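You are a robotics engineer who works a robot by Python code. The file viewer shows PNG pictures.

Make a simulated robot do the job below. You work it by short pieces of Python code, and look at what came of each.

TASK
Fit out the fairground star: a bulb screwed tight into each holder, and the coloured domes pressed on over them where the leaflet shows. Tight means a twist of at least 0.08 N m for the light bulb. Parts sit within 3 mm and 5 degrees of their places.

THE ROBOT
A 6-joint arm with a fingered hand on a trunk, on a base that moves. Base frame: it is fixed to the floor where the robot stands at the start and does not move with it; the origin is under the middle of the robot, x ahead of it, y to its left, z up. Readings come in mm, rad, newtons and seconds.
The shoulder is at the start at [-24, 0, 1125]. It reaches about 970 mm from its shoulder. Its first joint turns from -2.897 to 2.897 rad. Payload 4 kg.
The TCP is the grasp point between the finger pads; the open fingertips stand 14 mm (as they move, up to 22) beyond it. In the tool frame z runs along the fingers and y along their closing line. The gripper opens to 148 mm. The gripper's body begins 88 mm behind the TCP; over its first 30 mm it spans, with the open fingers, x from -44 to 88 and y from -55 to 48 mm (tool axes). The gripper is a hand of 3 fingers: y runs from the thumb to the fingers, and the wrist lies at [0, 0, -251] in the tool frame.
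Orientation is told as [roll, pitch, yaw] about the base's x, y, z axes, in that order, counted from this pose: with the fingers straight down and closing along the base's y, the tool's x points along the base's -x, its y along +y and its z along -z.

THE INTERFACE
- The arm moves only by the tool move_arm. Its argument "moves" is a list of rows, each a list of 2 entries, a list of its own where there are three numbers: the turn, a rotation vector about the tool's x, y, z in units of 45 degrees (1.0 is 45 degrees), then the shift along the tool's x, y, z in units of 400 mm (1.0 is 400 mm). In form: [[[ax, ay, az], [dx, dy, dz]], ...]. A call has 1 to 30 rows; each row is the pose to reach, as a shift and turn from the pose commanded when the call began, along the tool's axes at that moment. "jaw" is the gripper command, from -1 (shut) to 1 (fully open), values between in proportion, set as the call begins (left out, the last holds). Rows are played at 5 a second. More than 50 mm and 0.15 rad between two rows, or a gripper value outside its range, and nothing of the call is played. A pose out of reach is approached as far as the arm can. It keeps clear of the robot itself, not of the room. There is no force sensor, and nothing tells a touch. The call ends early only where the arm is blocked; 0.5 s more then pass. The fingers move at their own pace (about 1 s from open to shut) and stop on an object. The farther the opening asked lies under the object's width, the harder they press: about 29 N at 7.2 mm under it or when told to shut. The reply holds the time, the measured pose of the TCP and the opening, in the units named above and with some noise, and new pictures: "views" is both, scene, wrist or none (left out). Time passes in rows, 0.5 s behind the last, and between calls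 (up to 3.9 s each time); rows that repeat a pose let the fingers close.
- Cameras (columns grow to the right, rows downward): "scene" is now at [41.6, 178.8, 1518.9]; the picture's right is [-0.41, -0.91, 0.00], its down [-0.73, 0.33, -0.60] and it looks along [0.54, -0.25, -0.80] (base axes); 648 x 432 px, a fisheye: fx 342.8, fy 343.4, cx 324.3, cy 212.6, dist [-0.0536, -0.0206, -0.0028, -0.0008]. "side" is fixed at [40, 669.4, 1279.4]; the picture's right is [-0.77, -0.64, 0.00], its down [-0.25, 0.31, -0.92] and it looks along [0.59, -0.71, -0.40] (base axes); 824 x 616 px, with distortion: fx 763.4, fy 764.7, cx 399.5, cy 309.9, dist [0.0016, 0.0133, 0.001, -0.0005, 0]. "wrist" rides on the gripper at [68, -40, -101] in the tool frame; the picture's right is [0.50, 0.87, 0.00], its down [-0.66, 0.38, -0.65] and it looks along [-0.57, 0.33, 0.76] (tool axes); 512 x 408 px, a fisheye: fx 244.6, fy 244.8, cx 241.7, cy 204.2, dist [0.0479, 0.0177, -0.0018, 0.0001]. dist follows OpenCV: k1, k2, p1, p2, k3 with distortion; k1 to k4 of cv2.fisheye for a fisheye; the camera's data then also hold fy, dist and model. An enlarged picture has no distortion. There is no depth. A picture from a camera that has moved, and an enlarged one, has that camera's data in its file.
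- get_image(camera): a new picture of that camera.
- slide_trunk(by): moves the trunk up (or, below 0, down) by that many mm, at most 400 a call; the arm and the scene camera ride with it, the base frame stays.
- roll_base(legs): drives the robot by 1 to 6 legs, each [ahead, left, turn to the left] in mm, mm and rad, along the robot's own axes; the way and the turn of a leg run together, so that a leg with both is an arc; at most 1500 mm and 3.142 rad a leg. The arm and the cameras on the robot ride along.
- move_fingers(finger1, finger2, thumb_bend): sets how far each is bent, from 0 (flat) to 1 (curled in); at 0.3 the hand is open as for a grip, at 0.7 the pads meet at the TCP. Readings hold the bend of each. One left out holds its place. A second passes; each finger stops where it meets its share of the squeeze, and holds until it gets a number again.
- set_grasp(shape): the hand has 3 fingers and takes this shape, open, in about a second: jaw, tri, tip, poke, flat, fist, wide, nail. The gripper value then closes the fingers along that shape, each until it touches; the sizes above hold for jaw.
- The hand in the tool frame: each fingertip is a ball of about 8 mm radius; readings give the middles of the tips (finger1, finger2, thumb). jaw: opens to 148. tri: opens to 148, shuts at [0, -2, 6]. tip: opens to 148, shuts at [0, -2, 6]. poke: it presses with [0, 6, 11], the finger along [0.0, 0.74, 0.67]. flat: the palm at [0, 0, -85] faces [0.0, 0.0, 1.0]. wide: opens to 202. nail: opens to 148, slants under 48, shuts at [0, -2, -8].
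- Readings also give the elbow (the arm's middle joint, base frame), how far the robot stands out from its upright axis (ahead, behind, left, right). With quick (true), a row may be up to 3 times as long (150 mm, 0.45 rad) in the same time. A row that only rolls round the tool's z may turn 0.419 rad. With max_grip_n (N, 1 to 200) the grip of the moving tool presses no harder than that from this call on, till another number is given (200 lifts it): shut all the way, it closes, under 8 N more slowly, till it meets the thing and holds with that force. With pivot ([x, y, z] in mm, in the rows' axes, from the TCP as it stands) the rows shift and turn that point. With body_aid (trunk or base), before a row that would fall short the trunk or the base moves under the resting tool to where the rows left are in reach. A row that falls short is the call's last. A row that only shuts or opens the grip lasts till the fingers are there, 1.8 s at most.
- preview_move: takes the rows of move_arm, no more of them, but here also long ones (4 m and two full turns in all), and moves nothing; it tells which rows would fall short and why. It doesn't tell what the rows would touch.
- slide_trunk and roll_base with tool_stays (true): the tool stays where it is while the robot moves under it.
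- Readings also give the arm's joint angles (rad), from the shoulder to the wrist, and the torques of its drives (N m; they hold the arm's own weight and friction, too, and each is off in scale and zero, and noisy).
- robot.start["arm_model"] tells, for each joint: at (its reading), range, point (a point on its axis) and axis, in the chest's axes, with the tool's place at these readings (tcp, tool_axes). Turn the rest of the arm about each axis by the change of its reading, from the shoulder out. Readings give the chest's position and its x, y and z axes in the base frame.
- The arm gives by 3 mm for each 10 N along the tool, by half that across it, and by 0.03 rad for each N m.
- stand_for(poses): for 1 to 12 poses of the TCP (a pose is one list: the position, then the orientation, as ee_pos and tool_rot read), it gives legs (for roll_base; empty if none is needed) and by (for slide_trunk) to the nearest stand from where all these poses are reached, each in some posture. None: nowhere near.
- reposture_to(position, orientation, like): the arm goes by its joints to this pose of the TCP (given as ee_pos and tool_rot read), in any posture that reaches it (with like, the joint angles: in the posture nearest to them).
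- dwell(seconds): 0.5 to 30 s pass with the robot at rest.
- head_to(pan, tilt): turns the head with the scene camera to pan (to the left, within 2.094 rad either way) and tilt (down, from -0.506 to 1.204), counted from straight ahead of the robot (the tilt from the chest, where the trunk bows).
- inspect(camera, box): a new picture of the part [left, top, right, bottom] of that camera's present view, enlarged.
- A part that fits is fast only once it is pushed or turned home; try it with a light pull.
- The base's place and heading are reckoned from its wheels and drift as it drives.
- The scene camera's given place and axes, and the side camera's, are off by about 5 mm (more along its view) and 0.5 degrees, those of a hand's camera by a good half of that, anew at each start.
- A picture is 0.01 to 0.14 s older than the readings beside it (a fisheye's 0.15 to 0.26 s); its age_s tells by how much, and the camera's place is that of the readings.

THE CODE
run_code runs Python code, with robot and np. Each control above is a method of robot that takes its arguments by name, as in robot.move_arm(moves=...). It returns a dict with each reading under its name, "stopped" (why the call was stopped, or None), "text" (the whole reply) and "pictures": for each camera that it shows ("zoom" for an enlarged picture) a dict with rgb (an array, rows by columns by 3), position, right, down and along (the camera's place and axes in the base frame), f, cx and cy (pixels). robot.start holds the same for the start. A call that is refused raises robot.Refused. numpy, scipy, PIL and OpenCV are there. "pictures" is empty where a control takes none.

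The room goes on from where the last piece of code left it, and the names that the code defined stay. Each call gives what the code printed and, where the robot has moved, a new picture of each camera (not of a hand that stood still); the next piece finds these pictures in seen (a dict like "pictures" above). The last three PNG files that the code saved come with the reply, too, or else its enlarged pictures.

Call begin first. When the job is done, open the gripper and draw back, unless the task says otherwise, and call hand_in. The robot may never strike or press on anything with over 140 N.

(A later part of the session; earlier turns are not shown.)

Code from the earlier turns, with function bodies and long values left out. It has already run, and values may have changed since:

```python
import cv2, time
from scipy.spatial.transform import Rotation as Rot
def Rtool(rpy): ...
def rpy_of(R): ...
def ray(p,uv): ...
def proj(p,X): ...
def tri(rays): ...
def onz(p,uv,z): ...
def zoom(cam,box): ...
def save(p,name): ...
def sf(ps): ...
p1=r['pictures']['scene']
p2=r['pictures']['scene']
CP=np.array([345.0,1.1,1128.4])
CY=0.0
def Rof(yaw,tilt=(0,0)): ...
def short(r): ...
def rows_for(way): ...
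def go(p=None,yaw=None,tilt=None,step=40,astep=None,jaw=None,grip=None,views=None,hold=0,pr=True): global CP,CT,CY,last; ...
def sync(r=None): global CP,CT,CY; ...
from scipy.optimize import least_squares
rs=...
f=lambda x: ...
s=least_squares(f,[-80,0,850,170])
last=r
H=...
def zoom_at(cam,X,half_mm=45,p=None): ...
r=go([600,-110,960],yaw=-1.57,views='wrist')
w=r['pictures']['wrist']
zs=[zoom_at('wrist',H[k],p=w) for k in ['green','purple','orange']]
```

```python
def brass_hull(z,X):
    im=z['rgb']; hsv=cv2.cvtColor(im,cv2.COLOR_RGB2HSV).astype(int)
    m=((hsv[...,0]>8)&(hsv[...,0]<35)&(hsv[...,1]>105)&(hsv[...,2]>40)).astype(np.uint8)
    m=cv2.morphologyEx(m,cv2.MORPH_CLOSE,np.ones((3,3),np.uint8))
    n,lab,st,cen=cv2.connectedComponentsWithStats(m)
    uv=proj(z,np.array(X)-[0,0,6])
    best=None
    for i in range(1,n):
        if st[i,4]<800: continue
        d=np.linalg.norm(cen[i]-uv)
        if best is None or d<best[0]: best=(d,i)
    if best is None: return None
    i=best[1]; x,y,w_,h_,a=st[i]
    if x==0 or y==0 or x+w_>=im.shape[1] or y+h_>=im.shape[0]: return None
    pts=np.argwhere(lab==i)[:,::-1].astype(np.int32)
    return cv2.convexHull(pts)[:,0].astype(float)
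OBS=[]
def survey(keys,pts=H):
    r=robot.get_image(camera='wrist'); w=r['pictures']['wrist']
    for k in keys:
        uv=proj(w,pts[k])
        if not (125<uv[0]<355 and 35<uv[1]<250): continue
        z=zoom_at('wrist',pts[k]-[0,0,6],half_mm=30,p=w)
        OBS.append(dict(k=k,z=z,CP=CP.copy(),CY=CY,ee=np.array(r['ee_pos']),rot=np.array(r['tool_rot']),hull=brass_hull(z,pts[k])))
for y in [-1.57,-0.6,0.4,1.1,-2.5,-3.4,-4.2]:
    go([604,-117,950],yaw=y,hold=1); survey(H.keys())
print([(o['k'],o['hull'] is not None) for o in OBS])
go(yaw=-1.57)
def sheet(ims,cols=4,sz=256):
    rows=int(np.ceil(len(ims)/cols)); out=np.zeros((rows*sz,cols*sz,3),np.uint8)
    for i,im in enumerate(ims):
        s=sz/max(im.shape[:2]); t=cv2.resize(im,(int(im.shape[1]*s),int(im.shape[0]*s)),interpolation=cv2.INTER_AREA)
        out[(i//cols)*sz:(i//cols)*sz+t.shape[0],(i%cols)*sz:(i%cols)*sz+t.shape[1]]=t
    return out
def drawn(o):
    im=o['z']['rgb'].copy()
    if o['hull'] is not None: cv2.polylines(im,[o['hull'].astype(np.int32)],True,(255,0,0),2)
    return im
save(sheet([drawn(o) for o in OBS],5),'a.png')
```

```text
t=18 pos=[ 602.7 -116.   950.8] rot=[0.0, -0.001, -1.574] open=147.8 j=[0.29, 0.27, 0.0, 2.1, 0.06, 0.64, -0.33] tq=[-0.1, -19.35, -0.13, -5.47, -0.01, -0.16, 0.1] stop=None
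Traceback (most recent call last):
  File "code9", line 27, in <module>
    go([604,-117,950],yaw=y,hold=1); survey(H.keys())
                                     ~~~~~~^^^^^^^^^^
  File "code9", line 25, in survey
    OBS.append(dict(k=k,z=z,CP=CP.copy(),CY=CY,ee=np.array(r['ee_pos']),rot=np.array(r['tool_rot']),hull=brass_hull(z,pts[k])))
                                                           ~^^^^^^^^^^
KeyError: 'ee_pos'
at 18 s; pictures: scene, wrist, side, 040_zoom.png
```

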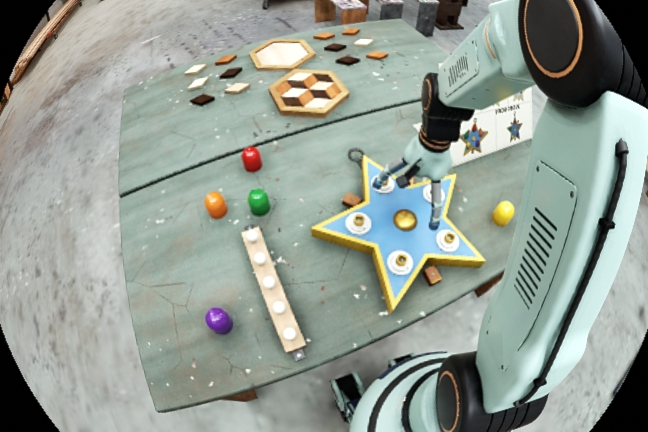

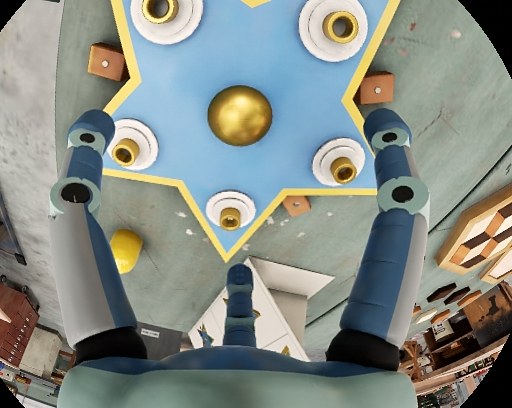

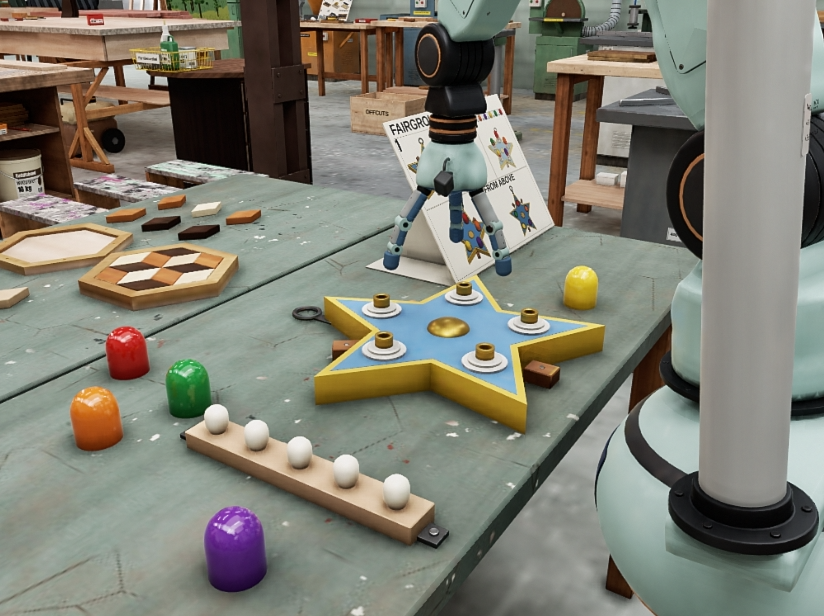

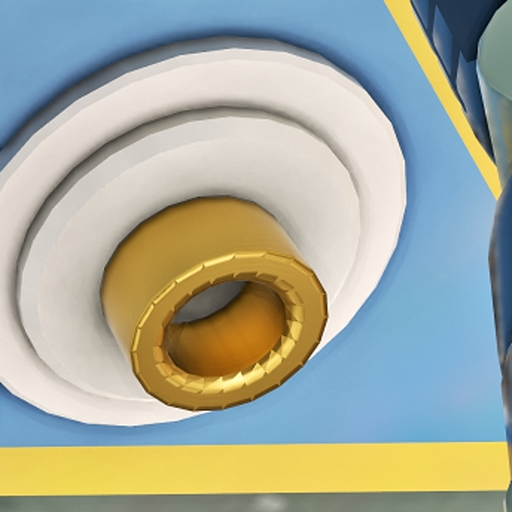

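```python
OBS=[]
def survey(keys,pts=H):
    w=robot.get_image(camera='wrist')['pictures']['wrist']; r=last
    for k in keys:
        uv=proj(w,pts[k])
        if not (125<uv[0]<355 and 35<uv[1]<250): continue
        z=zoom_at('wrist',pts[k]-[0,0,6],half_mm=30,p=w)
        OBS.append(dict(k=k,z=z,CP=CP.copy(),CY=CY,ee=np.array(r['ee_pos']),rot=np.array(r['tool_rot']),hull=brass_hull(z,pts[k])))
for y in [-1.57,-0.6,0.4,1.1,-2.5,-3.4,-4.2]:
    go([604,-117,975],yaw=y,hold=1); survey(H.keys())
print([(o['k'],o['hull'] is not None) for o in OBS])
go(yaw=-1.57)
def sheet(ims,cols=4,sz=256):
    rows=int(np.ceil(len(ims)/cols)); out=np.zeros((rows*sz,cols*sz,3),np.uint8)
    for i,im in enumerate(ims):
        s=sz/max(im.shape[:2]); t=cv2.resize(im,(int(im.shape[1]*s),int(im.shape[0]*s)),interpolation=cv2.INTER_AREA)
        out[(i//cols)*sz:(i//cols)*sz+t.shape[0],(i%cols)*sz:(i%cols)*sz+t.shape[1]]=t
    return out
def drawn(o):
    im=o['z']['rgb'].copy()
    if o['hull'] is not None: cv2.polylines(im,[o['hull'].astype(np.int32)],True,(255,0,0),2)
    return im
save(sheet([drawn(o) for o in OBS],6,200),'a.png')
```

```text
t=19 pos=[ 602.9 -115.4  975.9] rot=[0.0, -0.001, -1.574] open=147.8 j=[0.29, 0.22, 0.0, 2.08, 0.05, 0.71, -0.33] tq=[0.36, -17.82, 0.11, -5.97, 0.04, 0.07, 0.09] stop=None
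t=20 pos=[ 603.3 -115.6  976.1] rot=[0.001, -0.002, -0.599] open=147.8 j=[0.29, 0.22, 0.0, 2.08, 0.06, 0.71, -1.31] tq=[0.27, -18.76, -0.14, -5.74, 0.0, -0.15, 0.1] stop=None
t=21 pos=[ 604.  -117.6  975.3] rot=[-0.004, -0.002, 0.406] open=147.8 j=[0.29, 0.23, 0.0, 2.08, 0.06, 0.71, -2.31] tq=[0.9, -18.09, -0.14, -5.87, -0.03, -0.21, 0.07] stop=None
t=22 pos=[ 604.1 -117.7  975.3] rot=[0.0, 0.0, 1.103] open=147.8 j=[0.29, 0.23, 0.0, 2.08, 0.06, 0.71, -3.01] tq=[0.42, -18.02, -0.08, -6.35, 0.03, -0.06, 0.03] stop=None
t=24 pos=[ 603.6 -115.5  976.3] rot=[0.001, -0.001, -2.5] open=147.8 j=[0.29, 0.23, 0.0, 2.08, 0.05, 0.71, 0.6] tq=[0.09, -18.27, -0.2, -6.14, 0.06, -0.13, 0.0] stop=None
t=26 pos=[ 602.7 -116.7  974.8] rot=[0.0, -0.001, 2.877] open=147.8 j=[0.29, 0.23, 0.0, 2.07, 0.06, 0.71, 1.5] tq=[0.36, -18.31, -0.04, -5.95, 0.09, -0.11, 0.07] stop=None
t=26 pos=[ 602.8 -116.8  974.8] rot=[0.001, -0.005, 2.083] open=147.8 j=[0.29, 0.23, 0.0, 2.07, 0.06, 0.71, 2.29] tq=[0.28, -18.83, -0.1, -5.9, 0.0, -0.15, 0.01] stop=None
[('red', True), ('purple', True), ('orange', True), ('red', True), ('green', True), ('purple', True), ('orange', True), ('red', True), ('green', False), ('orange', False), ('red', False), ('green', False), ('yellow', True), ('purple', True), ('red', False), ('yellow', True), ('purple', False), ('orange', False), ('green', True), ('yellow', True), ('purple', True), ('green', True), ('yellow', True), ('purple', False)]
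t=28 pos=[ 604.2 -116.6  975.2] rot=[0.003, -0.002, -1.567] open=147.8 j=[0.29, 0.23, 0.0, 2.08, 0.06, 0.71, -0.34] tq=[0.23, -17.97, -0.19, -6.27, 0.0, 0.06, 0.11] stop=None
at 28 s; pictures: scene, wrist, side, a.png
```

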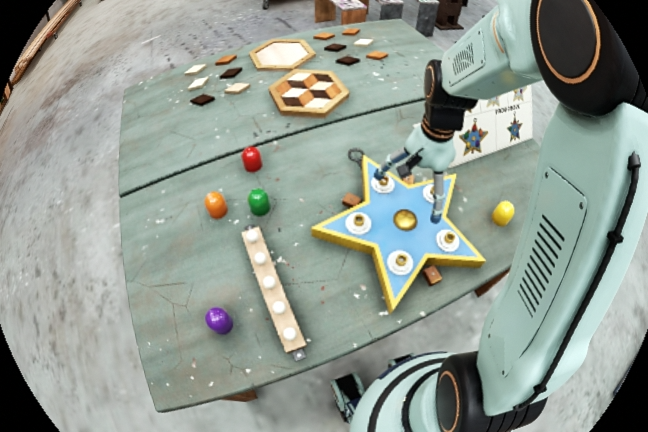

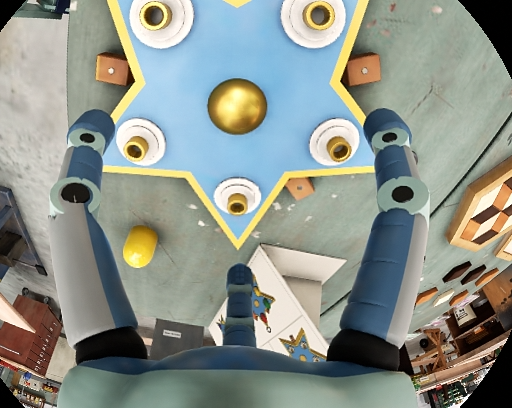

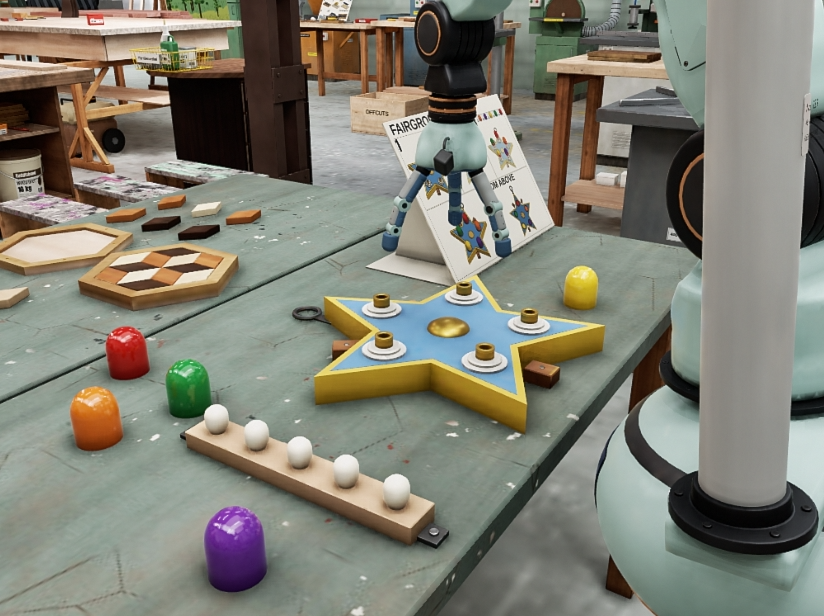

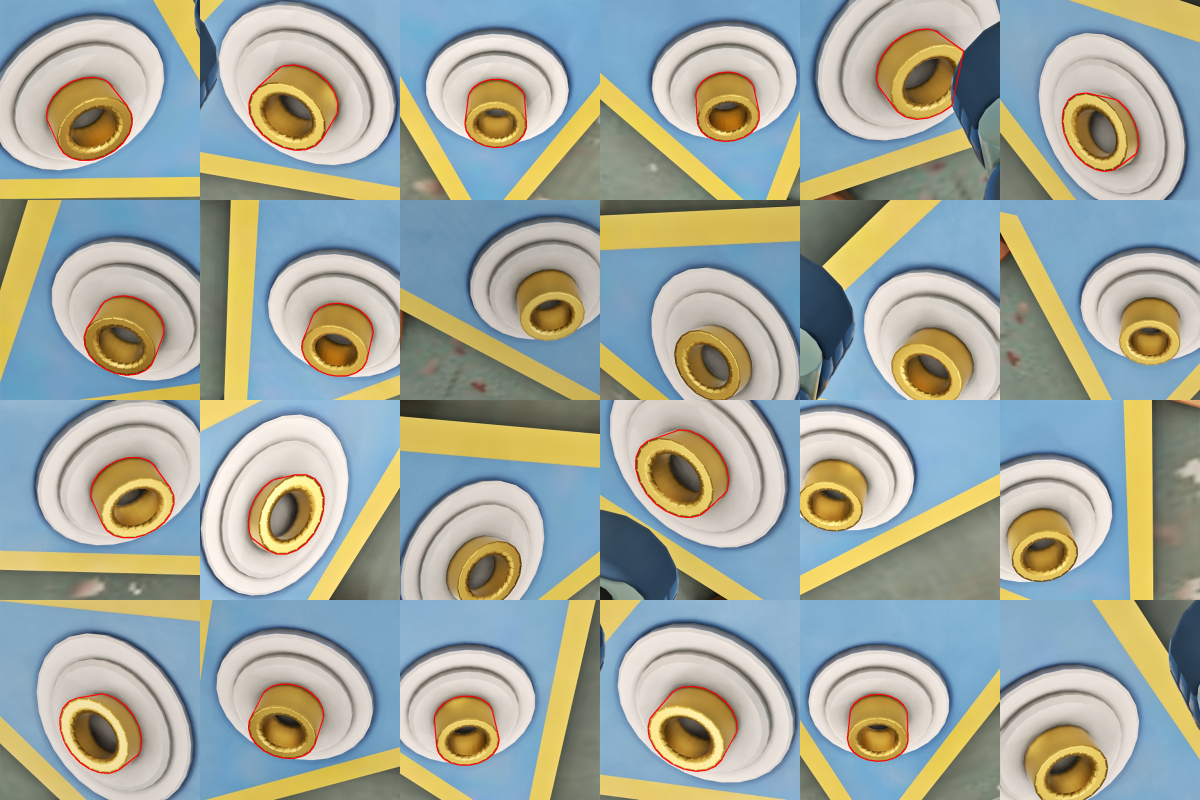

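```python
def brass_hull(z,X=None):
    im=z['rgb']; hsv=cv2.cvtColor(im,cv2.COLOR_RGB2HSV).astype(int)
    m=((hsv[...,0]>8)&(hsv[...,0]<35)&(hsv[...,1]>105)&(hsv[...,2]>40)).astype(np.uint8)
    m=cv2.morphologyEx(m,cv2.MORPH_CLOSE,np.ones((3,3),np.uint8))
    n,lab,st,cen=cv2.connectedComponentsWithStats(m)
    best=None
    for i in range(1,n):
        x,y,w_,h_,a=st[i]
        if a<1500 or x==0 or y==0 or x+w_>=im.shape[1] or y+h_>=im.shape[0]: continue
        if best is None or a>best[0]: best=(a,i)
    if best is None: return None
    pts=np.argwhere(lab==best[1])[:,::-1].astype(np.int32)
    return cv2.convexHull(pts)[:,0].astype(float)
for o in OBS: o['hull']=brass_hull(o['z'])
OBS[4]['hull']=None
def fixcam(p,c):
    q=dict(p); A=np.array([p['right'],p['down'],p['along']]).T
    q['position']=p['position']+A@c[:3]
    B_=A@Rot.from_rotvec(c[3:6]).as_matrix()
    q['right'],q['down'],q['along']=B_.T
    return q
def projn(p,X):
    v=np.asarray(X)-p['position']; c=v@np.array([p['right'],p['down'],p['along']]).T
    return c[:,:2]/c[:,2:3]*p['f']+[p['cx'],p['cy']]
ang=np.linspace(0,2*np.pi,48,endpoint=False); CIR=np.c_[np.cos(ang),np.sin(ang),0*ang]
DIRS=np.c_[np.cos(ang[::3]),np.sin(ang[::3])]
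def supp(P): return (P@DIRS.T).max(0)
def cyl(x,y,zt,zb,rad): return np.r_[CIR*rad+[x,y,zt],CIR*rad+[x,y,zb]]
keys=list(H)
def fit_h(OB,pr=True):
    def res(x):
        c=np.r_[x[:3],x[3:6]/1000]; out=[]
        for o in OB:
            if o['hull'] is None: continue
            i=keys.index(o['k']); q=fixcam(o['z'],c)
            P=cyl(x[9+2*i],x[10+2*i],x[6],x[6]-x[7],x[8])
            dist=np.linalg.norm(P.mean(0)-q['position'])
            out.append((supp(projn(q,P))-supp(o['hull']))*dist/q['f'])
        return np.r_[np.concatenate(out),x[:3]/3*0.5,x[3:6]/5*0.5]
    x0=np.r_[np.zeros(6),857,13,11,np.array([H[k][:2] for k in keys]).ravel()]
    s=least_squares(res,x0,loss='soft_l1',f_scale=0.5)
    if pr:
        print('cam',s.x[:6],'zt,h,r',s.x[6:9]); print(dict(zip(keys,s.x[9:].reshape(-1,2))))
        print('rms per obs',np.sqrt((s.fun[:-6].reshape(-1,16)**2).mean(1)))
    return s
s=fit_h(OBS)
P=s.x[9:].reshape(-1,2); c=P.mean(0); print(c,np.linalg.norm(P-c,axis=1),np.degrees(np.arctan2(*(P-c).T[::-1])))
```

```text
cam [ -0.26  -0.37 120.03   1.02   2.48   0.38] zt,h,r [981.98   0.09   0.23]
{'red': array([ 605.34, -116.82]), 'green': array([ 603.92, -115.83]), 'yellow': array([ 601.97, -116.32]), 'purple': array([ 601.9, -118.7]), 'orange': array([ 603.88, -118.92])}
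rms per obs [0.25 0.12 0.11 0.14 0.95 0.4  0.99 1.26 0.4  0.24 0.34 0.96 0.61 0.91 0.87 0.51 0.81 0.2 ]
[ 603.4  -117.32] [2.   1.58 1.75 2.04 1.67] [  14.52   70.85  145.25 -137.33  -73.29]
at 28 s; pictures: none, as the robot has not moved
```

```python
def fit_h(OB,pr=True):
    def res(x):
        c=np.r_[x[:3],x[3:6]/1000]; out=[]
        for o in OB:
            if o['hull'] is None: continue
            i=keys.index(o['k']); q=fixcam(o['z'],c)
            P=cyl(x[9+2*i],x[10+2*i],x[6],x[6]-x[7],x[8])
            dist=np.linalg.norm(H[o['k']]-o['z']['position'])
            out.append((supp(projn(q,P))-supp(o['hull']))*dist/q['f'])
        return np.r_[np.concatenate(out),x[:3]/3*1.0,x[3:6]/5*1.0]
    x0=np.r_[np.zeros(6),857,13,11,np.array([H[k][:2] for k in keys]).ravel()]
    s=least_squares(res,x0,loss='soft_l1',f_scale=0.5)
    if pr:
        print('cam',s.x[:6],'zt,h,r',s.x[6:9]); print(dict(zip(keys,s.x[9:].reshape(-1,2))))
        print('rms per obs',np.sqrt((s.fun[:-6].reshape(-1,16)**2).mean(1)))
        P=s.x[9:].reshape(-1,2); c=P.mean(0); print(c,np.linalg.norm(P-c,axis=1),np.degrees(np.arctan2(*(P-c).T[::-1])))
    return s
s=fit_h(OBS)
for o in OBS:
    R=Rtool(o['rot']); z=o['z']
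    print(o['k'],o['CY'],R.T@(z['position']-o['ee']),np.round(R.T@z['along'],4).tolist())
```

```text
cam [  8.29  -0.05  -0.01  56.64 -20.01  -5.13] zt,h,r [818.6   14.87  13.9 ]
{'red': array([728.45, -88.08]), 'green': array([619.03,  18.87]), 'yellow': array([488.71, -40.86]), 'purple': array([ 508.03, -207.42]), 'orange': array([ 656.26, -233.63])}
rms per obs [11.39  1.14  0.28  0.21  7.03  8.59  3.84  3.8   5.33 13.87  0.84  6.45 15.82  7.28  3.59  8.49  9.    0.94]
[ 600.1  -110.23] [130.25 130.47 131.22 133.88 135.59] [   9.79   81.65  148.09 -133.45  -65.53]
red -1.57 [  67.27  -39.42 -100.67] [-0.5669, 0.3288, 0.7553]
purple -1.57 [  67.27  -39.42 -100.67] [-0.5669, 0.3288, 0.7553]
orange -1.57 [  67.27  -39.42 -100.67] [-0.5669, 0.3288, 0.7553]
red -0.6 [  68.59  -41.9  -101.48] [-0.5656, 0.3299, 0.7558]
green -0.6 [  68.59  -41.9  -101.48] [-0.5656, 0.3299, 0.7558]
purple -0.6 [  68.59  -41.9  -101.48] [-0.5656, 0.3299, 0.7558]
orange -0.6 [  68.59  -41.9  -101.48] [-0.5656, 0.3299, 0.7558]
red 0.4 [  68.76  -38.8  -102.98] [-0.5646, 0.3273, 0.7576]
green 0.4 [  68.76  -38.8  -102.98] [-0.5646, 0.3273, 0.7576]
orange 0.4 [  68.76  -38.8  -102.98] [-0.5646, 0.3273, 0.7576]
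red 1.1 [  68.98  -38.66 -101.5 ] [-0.5667, 0.3256, 0.7568]
green 1.1 [  68.98  -38.66 -101.5 ] [-0.5667, 0.3256, 0.7568]
yellow 1.1 [  68.98  -38.66 -101.5 ] [-0.5667, 0.3256, 0.7568]
purple 1.1 [  68.98  -38.66 -101.5 ] [-0.5667, 0.3256, 0.7568]
red -2.4999999999999996 [ 68.29 -38.81 -99.81] [-0.5668, 0.3263, 0.7564]
yellow -2.4999999999999996 [ 68.29 -38.81 -99.81] [-0.5668, 0.3263, 0.7564]
purple -2.4999999999999996 [ 68.29 -38.81 -99.81] [-0.5668, 0.3263, 0.7564]
orange -2.4999999999999996 [ 68.29 -38.81 -99.81] [-0.5668, 0.3263, 0.7564]
green -3.4 [  70.2   -38.42 -101.17] [-0.5659, 0.328, 0.7565]
yellow -3.4 [  70.2   -38.42 -101.17] [-0.5659, 0.328, 0.7565]
purple -3.4 [  70.2   -38.42 -101.17] [-0.5659, 0.328, 0.7565]
green -4.2 [  70.68  -40.41 -102.7 ] [-0.5667, 0.3256, 0.7569]
yellow -4.2 [  70.68  -40.41 -102.7 ] [-0.5667, 0.3256, 0.7569]
purple -4.2 [  70.68  -40.41 -102.7 ] [-0.5667, 0.3256, 0.7569]
at 28 s; pictures: none, as the robot has not moved
```

```python
def settle(t=0.6):
    global last
    last=robot.dwell(seconds=t); return last
OBS=[]
for y in [-1.57,-0.6,0.3,1.0,-2.5,-3.4,-4.2]:
    go([604,-117,975],yaw=y,pr=False); settle(1.0); survey(H.keys())
go(yaw=-1.57)
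s=fit_h(OBS)
save(sheet([drawn(o) for o in OBS],6,200),'a.png')
```

```text
t=45 pos=[ 604.8 -117.6  976.6] rot=[0.003, 0.002, -1.567] open=147.8 j=[0.29, 0.23, 0.0, 2.08, 0.06, 0.71, -0.34] tq=[0.35, -18.67, -0.41, -5.96, -0.03, 0.0, 0.01] stop=None
cam [  1.62  -2.28 -70.09   1.83   1.41  -0.77] zt,h,r [807.39  21.41  17.51]
{'red': array([765.36, -93.65]), 'green': array([632.86,  52.74]), 'yellow': array([452.56, -29.36]), 'purple': array([ 474.23, -225.89]), 'orange': array([ 667.83, -265.66])}
rms per obs [0.6  0.43 0.41 0.15 0.56 0.75 0.29 0.39 0.22 0.37 0.2  0.33 0.56 1.01 0.67 0.34 0.58 6.55 0.22 0.31 0.58 0.54 0.64]
[ 598.57 -112.36] [167.84 168.63 167.95 168.37 168.22] [   6.4    78.27  150.38 -137.6   -65.69]
at 45 s; pictures: scene, wrist, side, a.png
```

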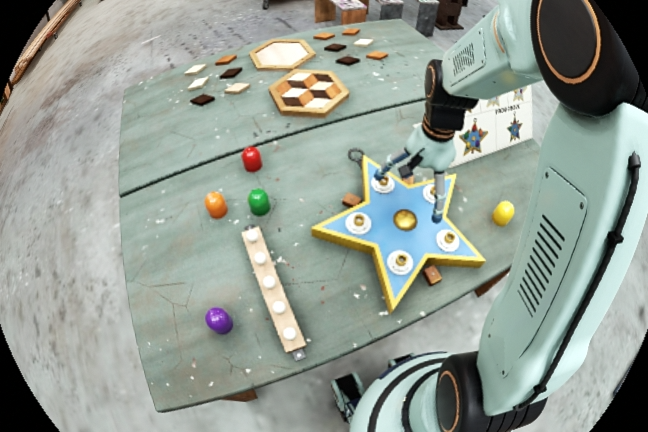

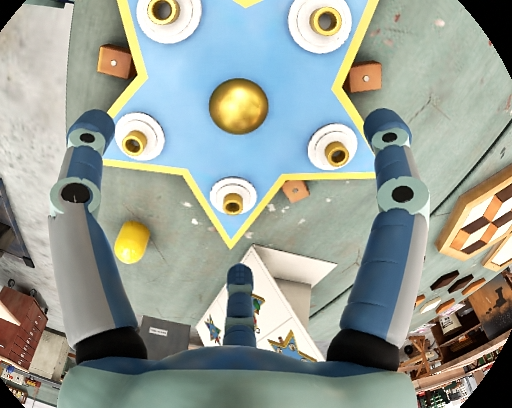

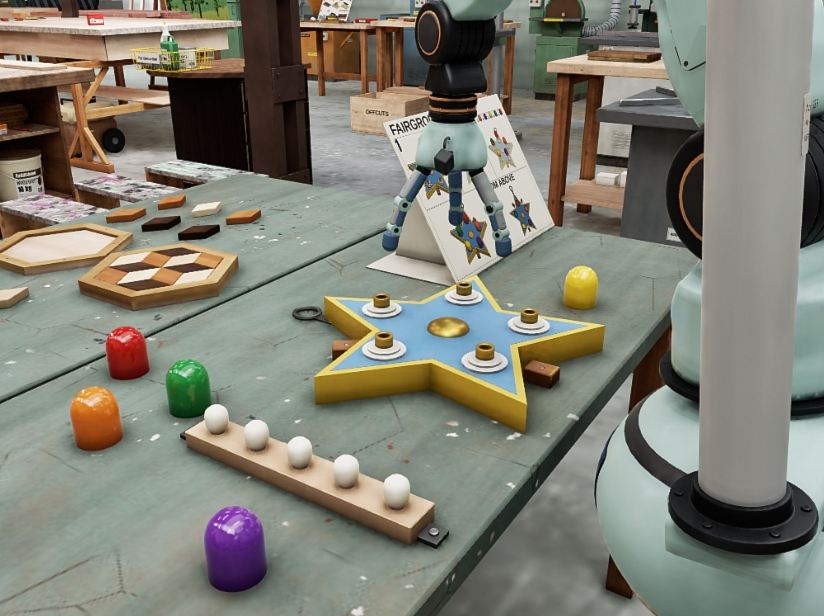

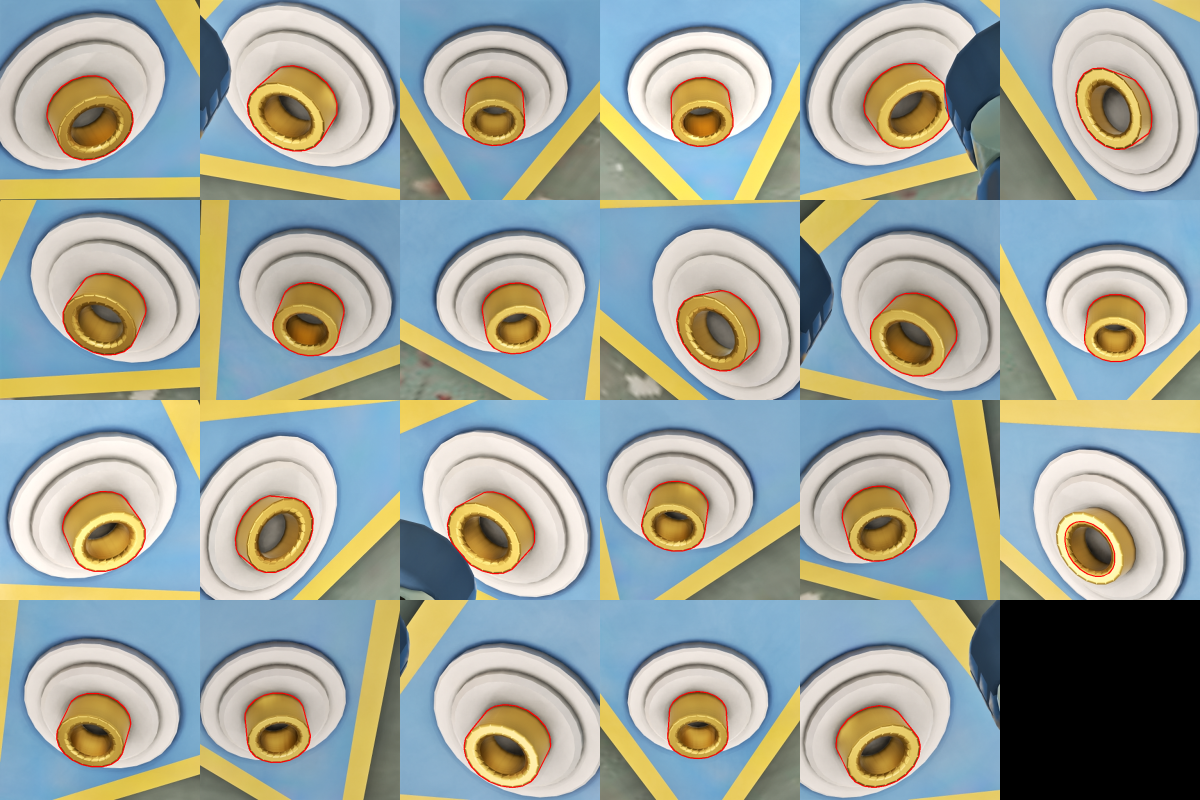

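```python
OBS[17]['hull']=None
for k,ys in [('green',[-1.57,0.5,-3.6]),('yellow',[-3.6,-1.57,0.5]),('purple',[0.3,-1.57,-3.6]),('orange',[-3.6,-1.57,0.3]),('red',[0.5,-1.57,-3.6])]:
    for y in ys:
        go([H[k][0]-3,H[k][1]+3,910],yaw=y,pr=False); settle(0.8); survey(H.keys())
    print(k,short(last))
go([604,-117,975],yaw=-1.57)
def fit_h(OB,pr=True):
    def res(x):
        c=np.r_[x[:3],x[3:6]/1000]; out=[]
        for o in OB:
            if o['hull'] is None: continue
            i=keys.index(o['k']); q=fixcam(o['z'],c)
            P=cyl(x[9+2*i],x[10+2*i],x[6],x[6]-x[7],x[8])
            dist=np.linalg.norm(H[o['k']]-o['z']['position'])
            out.append((supp(projn(q,P))-supp(o['hull']))*dist/q['f'])
        e=np.concatenate(out); e=np.sign(e)*np.sqrt(2*0.25*(np.sqrt(1+e**2/0.25)-1))
        return np.r_[e,x[:3]/3*1.0,x[3:6]/5*1.0]
    x0=np.r_[np.zeros(6),857,13,11,np.array([H[k][:2] for k in keys]).ravel()]
    s=least_squares(res,x0)
    if pr:
        print('cam',s.x[:6],'zt,h,r',s.x[6:9]); print(dict(zip(keys,s.x[9:].reshape(-1,2))))
        print('rms per obs',np.sqrt((s.fun[:-6].reshape(-1,16)**2).mean(1)))
        P=s.x[9:].reshape(-1,2); c=P.mean(0); print(c,np.linalg.norm(P-c,axis=1),np.degrees(np.arctan2(*(P-c).T[::-1])))
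    return s
s=fit_h(OBS)
save(sheet([drawn(o) for o in OBS[23:]],7,170),'a.png')
```

```text
green t=53 pos=[625.6  -3.5 908.9] rot=[0.003, 0.002, 2.685] open=147.8 j=[0.01, 0.37, 0.0, 2.09, -0.0, 0.55, 2.02] tq=[-0.1, -20.42, 0.03, -5.25, 0.05, -0.09, 0.08] stop=None
yellow t=60 pos=[503.6 -57.5 909. ] rot=[-0.005, 0.004, 0.5] open=147.8 j=[0.19, 0.18, 0.0, 2.47, 0.06, 0.36, -2.31] tq=[0.26, -14.68, -0.12, -3.98, 0.06, -0.11, 0.08] stop=None
purple t=67 pos=[ 520.3 -191.9  910.1] rot=[0.001, -0.002, 2.689] open=147.8 j=[0.55, 0.3, 0.0, 2.26, 0.15, 0.47, 1.34] tq=[0.79, -17.67, -0.23, -4.78, 0.1, -0.09, 0.06] stop=None
orange t=73 pos=[ 646.3 -215.8  910.4] rot=[0.0, -0.005, 0.299] open=147.8 j=[0.46, 0.5, 0.0, 1.84, 0.1, 0.68, -2.4] tq=[1.09, -23.81, -0.04, -5.98, 0.05, -0.1, 0.08] stop=None
red t=80 pos=[712.3 -98.8 909.3] rot=[0.003, 0.003, 2.685] open=147.8 j=[0.19, 0.55, 0.0, 1.74, 0.04, 0.72, 1.81] tq=[0.4, -25.18, -0.09, -6.1, 0.05, -0.14, 0.03] stop=None
t=84 pos=[ 604.3 -116.8  976.3] rot=[0.0, 0.001, -1.565] open=147.8 j=[0.29, 0.23, 0.0, 2.08, 0.06, 0.71, -0.34] tq=[0.48, -17.41, -0.03, -6.19, -0.03, -0.03, 0.08] stop=None
cam [ 2.12 -3.37 -3.94  2.4  -3.92  3.11] zt,h,r [863.68  13.89  11.82]
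{'red': array([ 711.46, -102.09]), 'green': array([623.94,  -3.87]), 'yellow': array([503.58, -58.23]), 'purple': array([ 517.53, -189.09]), 'orange': array([ 645.67, -215.95])}
rms per obs [0.73 0.64 0.72 0.28 0.6  0.88 0.22 0.23 0.12 0.3  0.41 0.34 0.65 1.04 0.71 0.6  0.65 0.24 0.13 0.62 0.48 0.46 0.35 0.31 0.57 0.38 0.32 0.14 0.25 0.28 0.51
 0.16 0.16 0.5  0.39 0.22 0.55]
[ 600.44 -113.85] [111.65 112.46 111.69 111.96 111.68] [   6.04   77.94  150.13 -137.78  -66.1 ]
at 83 s; pictures: scene, wrist, side, a.png
```

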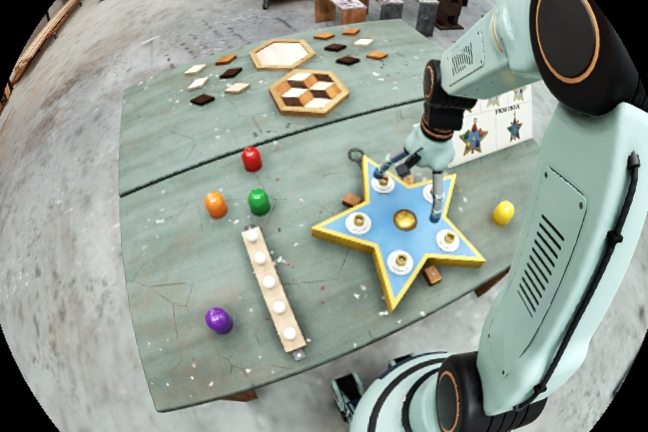

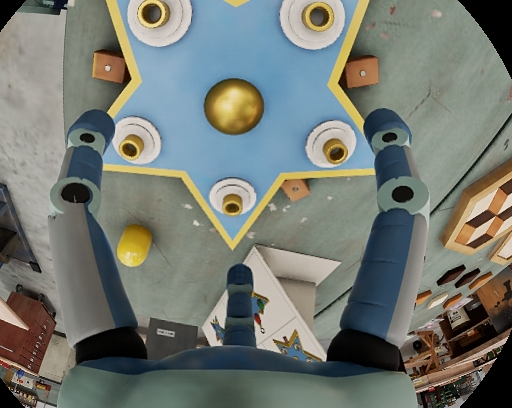

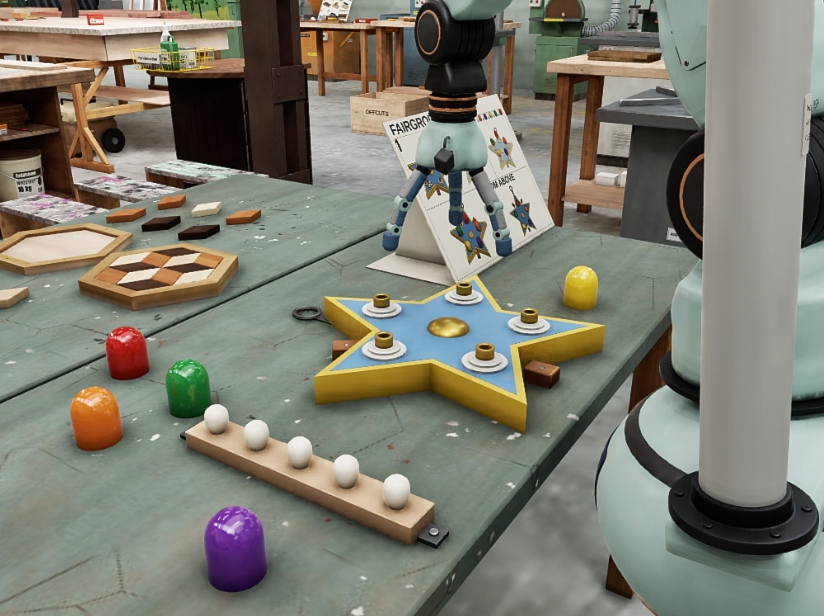

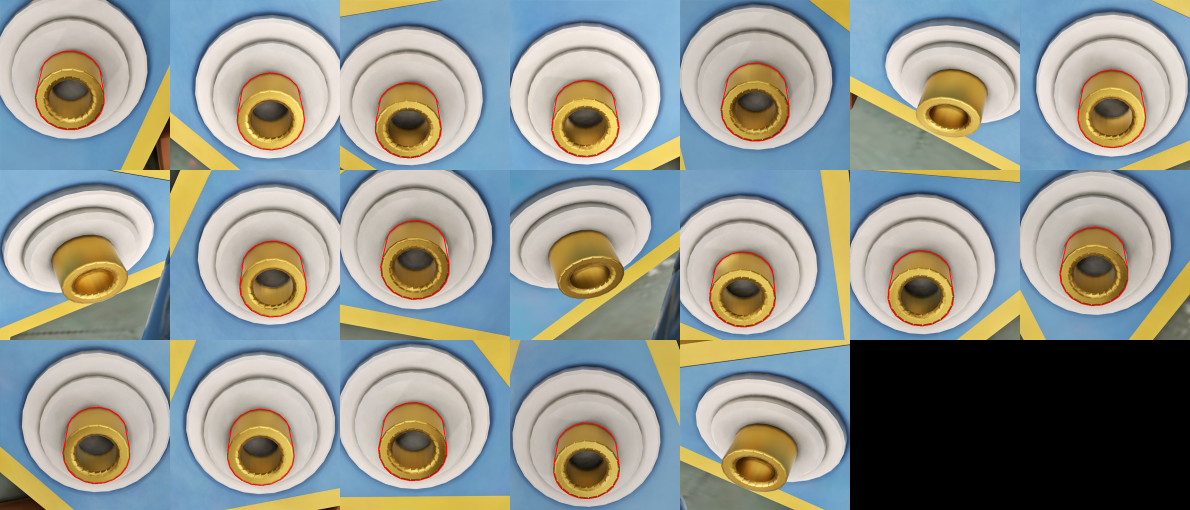

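```python
CAM=np.r_[s.x[:3],s.x[3:6]/1000]
HC=np.array([600.44,-113.85]); ZT=863.7
H={k:np.array([*(HC+111.9*np.array([np.cos(np.radians(6.0+72*i)),np.sin(np.radians(6.0+72*i))])),ZT]) for i,k in enumerate(keys)}
print(H)
B={i:np.array([670,234,838.])+(np.array([424,212,838.])-[670,234,838.])*i/4 for i in range(5)}
BO=[]
def surveyb():
    w=robot.get_image(camera='wrist')['pictures']['wrist']; r=last
    for k in B:
        uv=proj(w,B[k])
        if not (135<uv[0]<345 and 35<uv[1]<240): continue
        z=zoom_at('wrist',B[k],half_mm=30,p=w)
        BO.append(dict(k=k,z=z,CP=CP.copy(),CY=CY))
go([560,100,975],pr=False)
for k,ys in [(3,[0.0,-1.57,-3.0]),(1,[-3.0,-1.57,0.0])]:
    for y in ys:
        go([B[k][0],B[k][1],925],yaw=y,pr=False); settle(0.8); surveyb()
    print(short(last))
save(sheet([o['z']['rgb'] for o in BO],6,200),'a.png'); print([o['k'] for o in BO])
```

```text
{'red': array([ 711.73, -102.15,  863.7 ]), 'green': array([623.71,  -4.4 , 863.7 ]), 'yellow': array([503.53, -57.9 , 863.7 ]), 'purple': array([ 517.28, -188.73,  863.7 ]), 'orange': array([ 645.95, -216.08,  863.7 ])}
t=93 pos=[485.  217.7 924.7] rot=[0.003, -0.006, -2.995] open=147.8 j=[-0.67, 0.25, 0.0, 2.3, -0.18, 0.5, 2.24] tq=[-1.06, -16.79, -0.12, -4.76, 0.09, -0.17, 0.02] stop=None
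t=99 pos=[607.3 229.3 926.2] rot=[0.003, -0.003, 0.002] open=147.8 j=[-0.52, 0.43, 0.0, 1.94, -0.11, 0.66, -0.97] tq=[-1.2, -21.92, 0.02, -5.63, 0.08, -0.05, 0.05] stop=None
[1, 2, 3, 4, 2, 3, 4, 2, 3, 4, 0, 1, 2, 3, 0, 1, 2, 0, 1, 2]
at 99 s; pictures: scene, wrist, side, a.png
```

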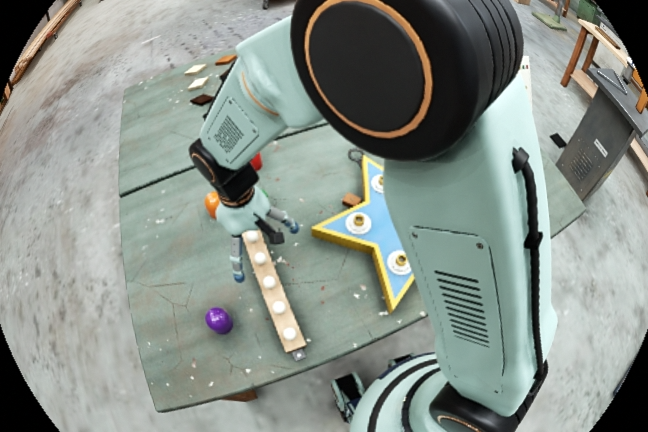

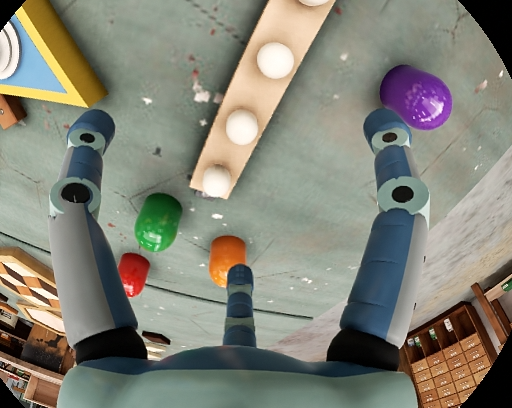

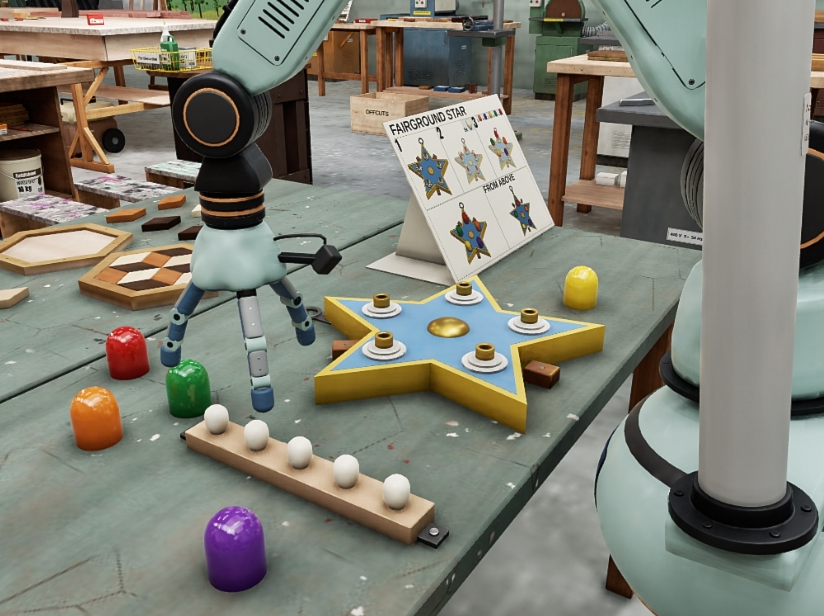

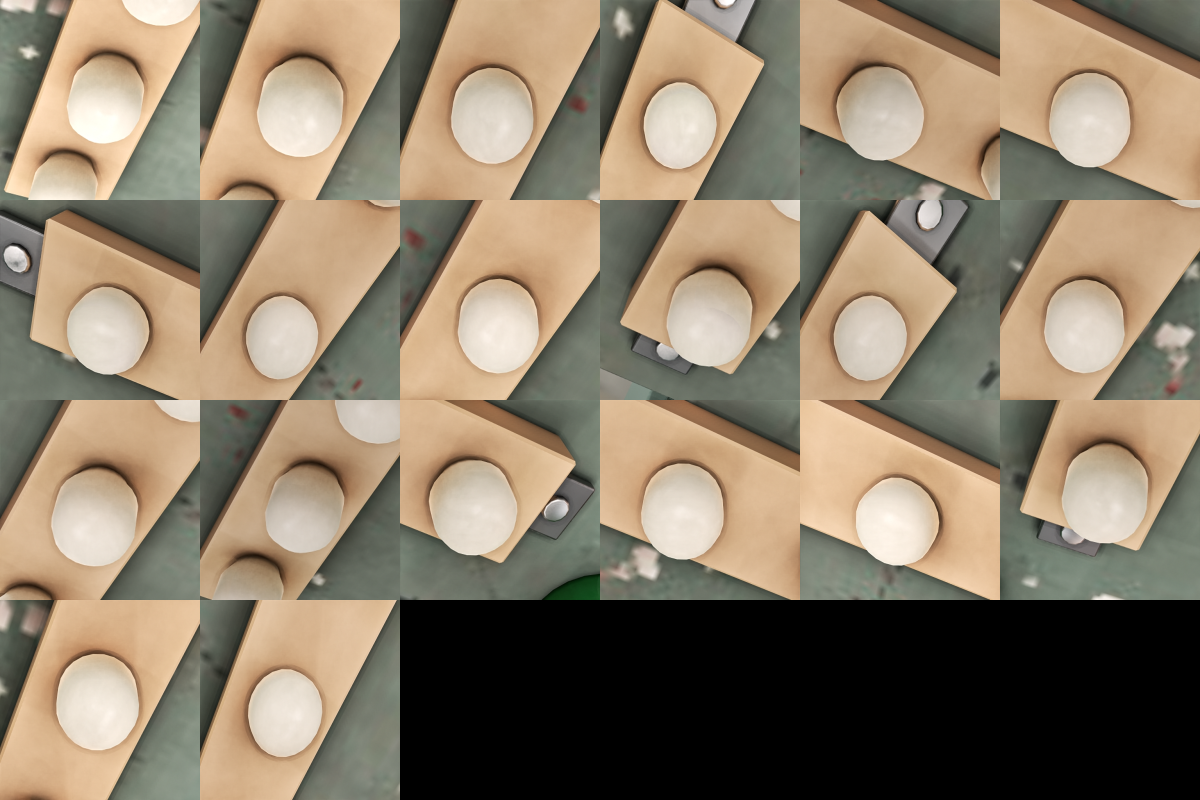

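```python
from scipy.ndimage import map_coordinates, gaussian_filter
def bulb_edge(z):
    im=z['rgb']; hsv=cv2.cvtColor(im,cv2.COLOR_RGB2HSV).astype(int)
    m=((hsv[...,1]<50)&(hsv[...,2]>140)).astype(np.uint8); m=cv2.morphologyEx(m,cv2.MORPH_OPEN,np.ones((21,21),np.uint8))
    n,lab,st,cen=cv2.connectedComponentsWithStats(m)
    i=min(range(1,n),key=lambda i:np.linalg.norm(cen[i]-np.array(im.shape[1::-1])/2)+(1e3 if st[i,4]<5000 else 0))
    c=cen[i]; g=gaussian_filter(im[...,2].astype(float),1.0); P=[]
    rr=np.arange(60,170,0.5)
    for a in np.linspace(0,2*np.pi,60,endpoint=False):
        d=np.array([np.cos(a),np.sin(a)]); pts=c+rr[:,None]*d
        v=map_coordinates(g,pts[:,::-1].T,order=1,mode='nearest'); dv=np.gradient(np.log(v+10))
        P.append(pts[np.argmin(dv)])
    return np.array(P)
for o in BO: o['edge']=bulb_edge(o['z'])
def seg_dist(o,d,A,Bp):
    ts=np.linspace(0,1,15)[:,None]; Q=A+(Bp-A)*ts
    return np.linalg.norm(np.cross(Q-o,d),axis=1).min()
for o in BO:
    q=fixcam(o['z'],CAM); o['rays']=[ray(q,uv) for uv in o['edge']]
def capd(rays,x,y,z1,z2):
    o=rays[0][0]; D=np.array([r[1] for r in rays]); Q=np.c_[np.full(15,x),np.full(15,y),np.linspace(z1,z2,15)]-o
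    return np.linalg.norm(np.cross(Q[None],D[:,None]),axis=2).min(1)
def res(x): return np.concatenate([capd(o['rays'],x[3+2*o['k']],x[4+2*o['k']],x[0],x[1])-x[2] for o in BO])
s2=least_squares(res,np.r_[845,835,12,np.array([B[k][:2] for k in B]).ravel()],loss='cauchy',f_scale=0.4)
print(s2.x[:3],s2.x[3:].reshape(-1,2),np.median(abs(s2.fun.reshape(-1,60)),axis=1))
print(np.diff(s2.x[3:].reshape(-1,2),axis=0))
ims=[]
for o in BO:
    im=o['z']['rgb'].copy()
    for p in o['edge']: cv2.circle(im,tuple(int(v) for v in p),3,(255,0,0),-1)
    ims.append(im)
save(sheet(ims,7,170),'a.png')
zb=zoom('side',[340,450,450,545]); save(zb,'b.png'); print({a:b for a,b in zb.items() if a!='rgb'})
```

```text
[840.68 832.37  13.19] [[663.65 234.89]
 [603.84 228.58]
 [544.02 222.36]
 [484.68 216.16]
 [424.99 209.79]] [0.69 0.55 0.25 0.19 0.27 0.3  0.4  0.68 0.71 0.62 0.84 0.78 0.87 0.91 0.2  0.13 0.15 1.81 1.5  1.6 ]
[[-59.81  -6.31]
 [-59.82  -6.22]
 [-59.34  -6.2 ]
 [-59.69  -6.37]]
{'position': array([  40. ,  669.4, 1279.4]), 'right': array([-0.77, -0.64,  0.  ]), 'down': array([-0.25,  0.31, -0.92]), 'along': array([ 0.59, -0.71, -0.4 ]), 'f': 4944.5, 'cx': 441.0, 'cy': -905.2, 'age_s': 0.036}
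at 99 s; pictures: a.png, b.png
```

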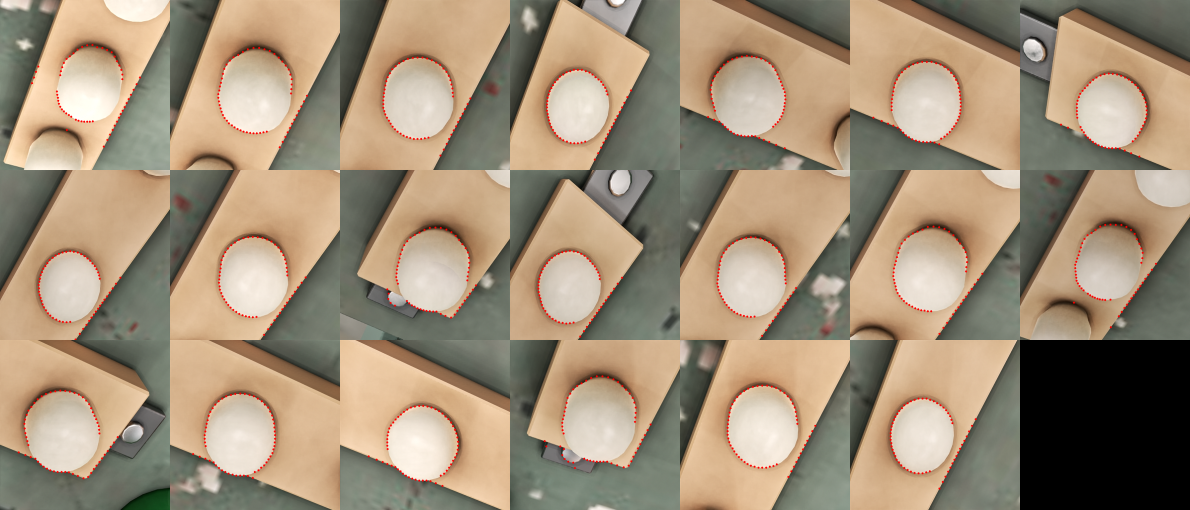

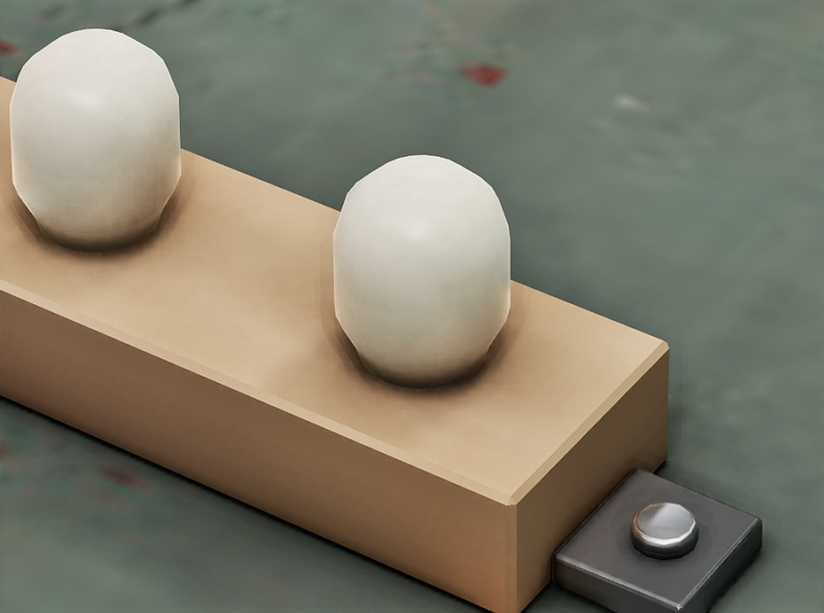

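```python
B={i:np.array([*s2.x[3+2*i:5+2*i],836.5]) for i in range(5)}
go([B[2][0],B[2][1],930],yaw=-1.57,pr=False)
r=robot.set_grasp(shape='tri'); print(r['opening'],r['fingertips'],r['bend'])
ims=[]
for j in [0.0,-0.3,-0.5,-0.65]:
    r=go(jaw=j,hold=3,pr=False); print(j,r['opening'],r['fingertips'],r['bend'])
settle()
z=zoom_at('side',CP+[0,0,20],half_mm=70); save(z,'a.png')
z=zoom_at('wrist',CP+[0,0,-5],half_mm=50); save(z,'b.png')
```

```text
147.8 [[71.4, 40.6, 6.8], [-70.3, 40.3, 6.0], [0.1, -82.2, 6.6]] [0.3, 0.3, 0.3]
0.0 73.4 [[38.6, 21.9, 5.7], [-38.9, 21.7, 6.7], [-0.4, -45.1, 6.2]] [0.5, 0.5, 0.5]
-0.3 51.3 [[28.8, 16.4, 5.6], [-29.1, 17.2, 6.0], [0.6, -34.4, 6.1]] [0.56, 0.56, 0.55]
-0.5 37.7 [[21.8, 12.9, 5.1], [-22.5, 13.8, 5.0], [-0.2, -25.7, 5.8]] [0.61, 0.61, 0.6]
-0.65 24.5 [[18.2, 11.0, 5.8], [-18.4, 10.9, 6.0], [0.3, -20.7, 5.4]] [0.63, 0.63, 0.64]
at 110 s; pictures: scene, wrist, side, a.png, b.png
```

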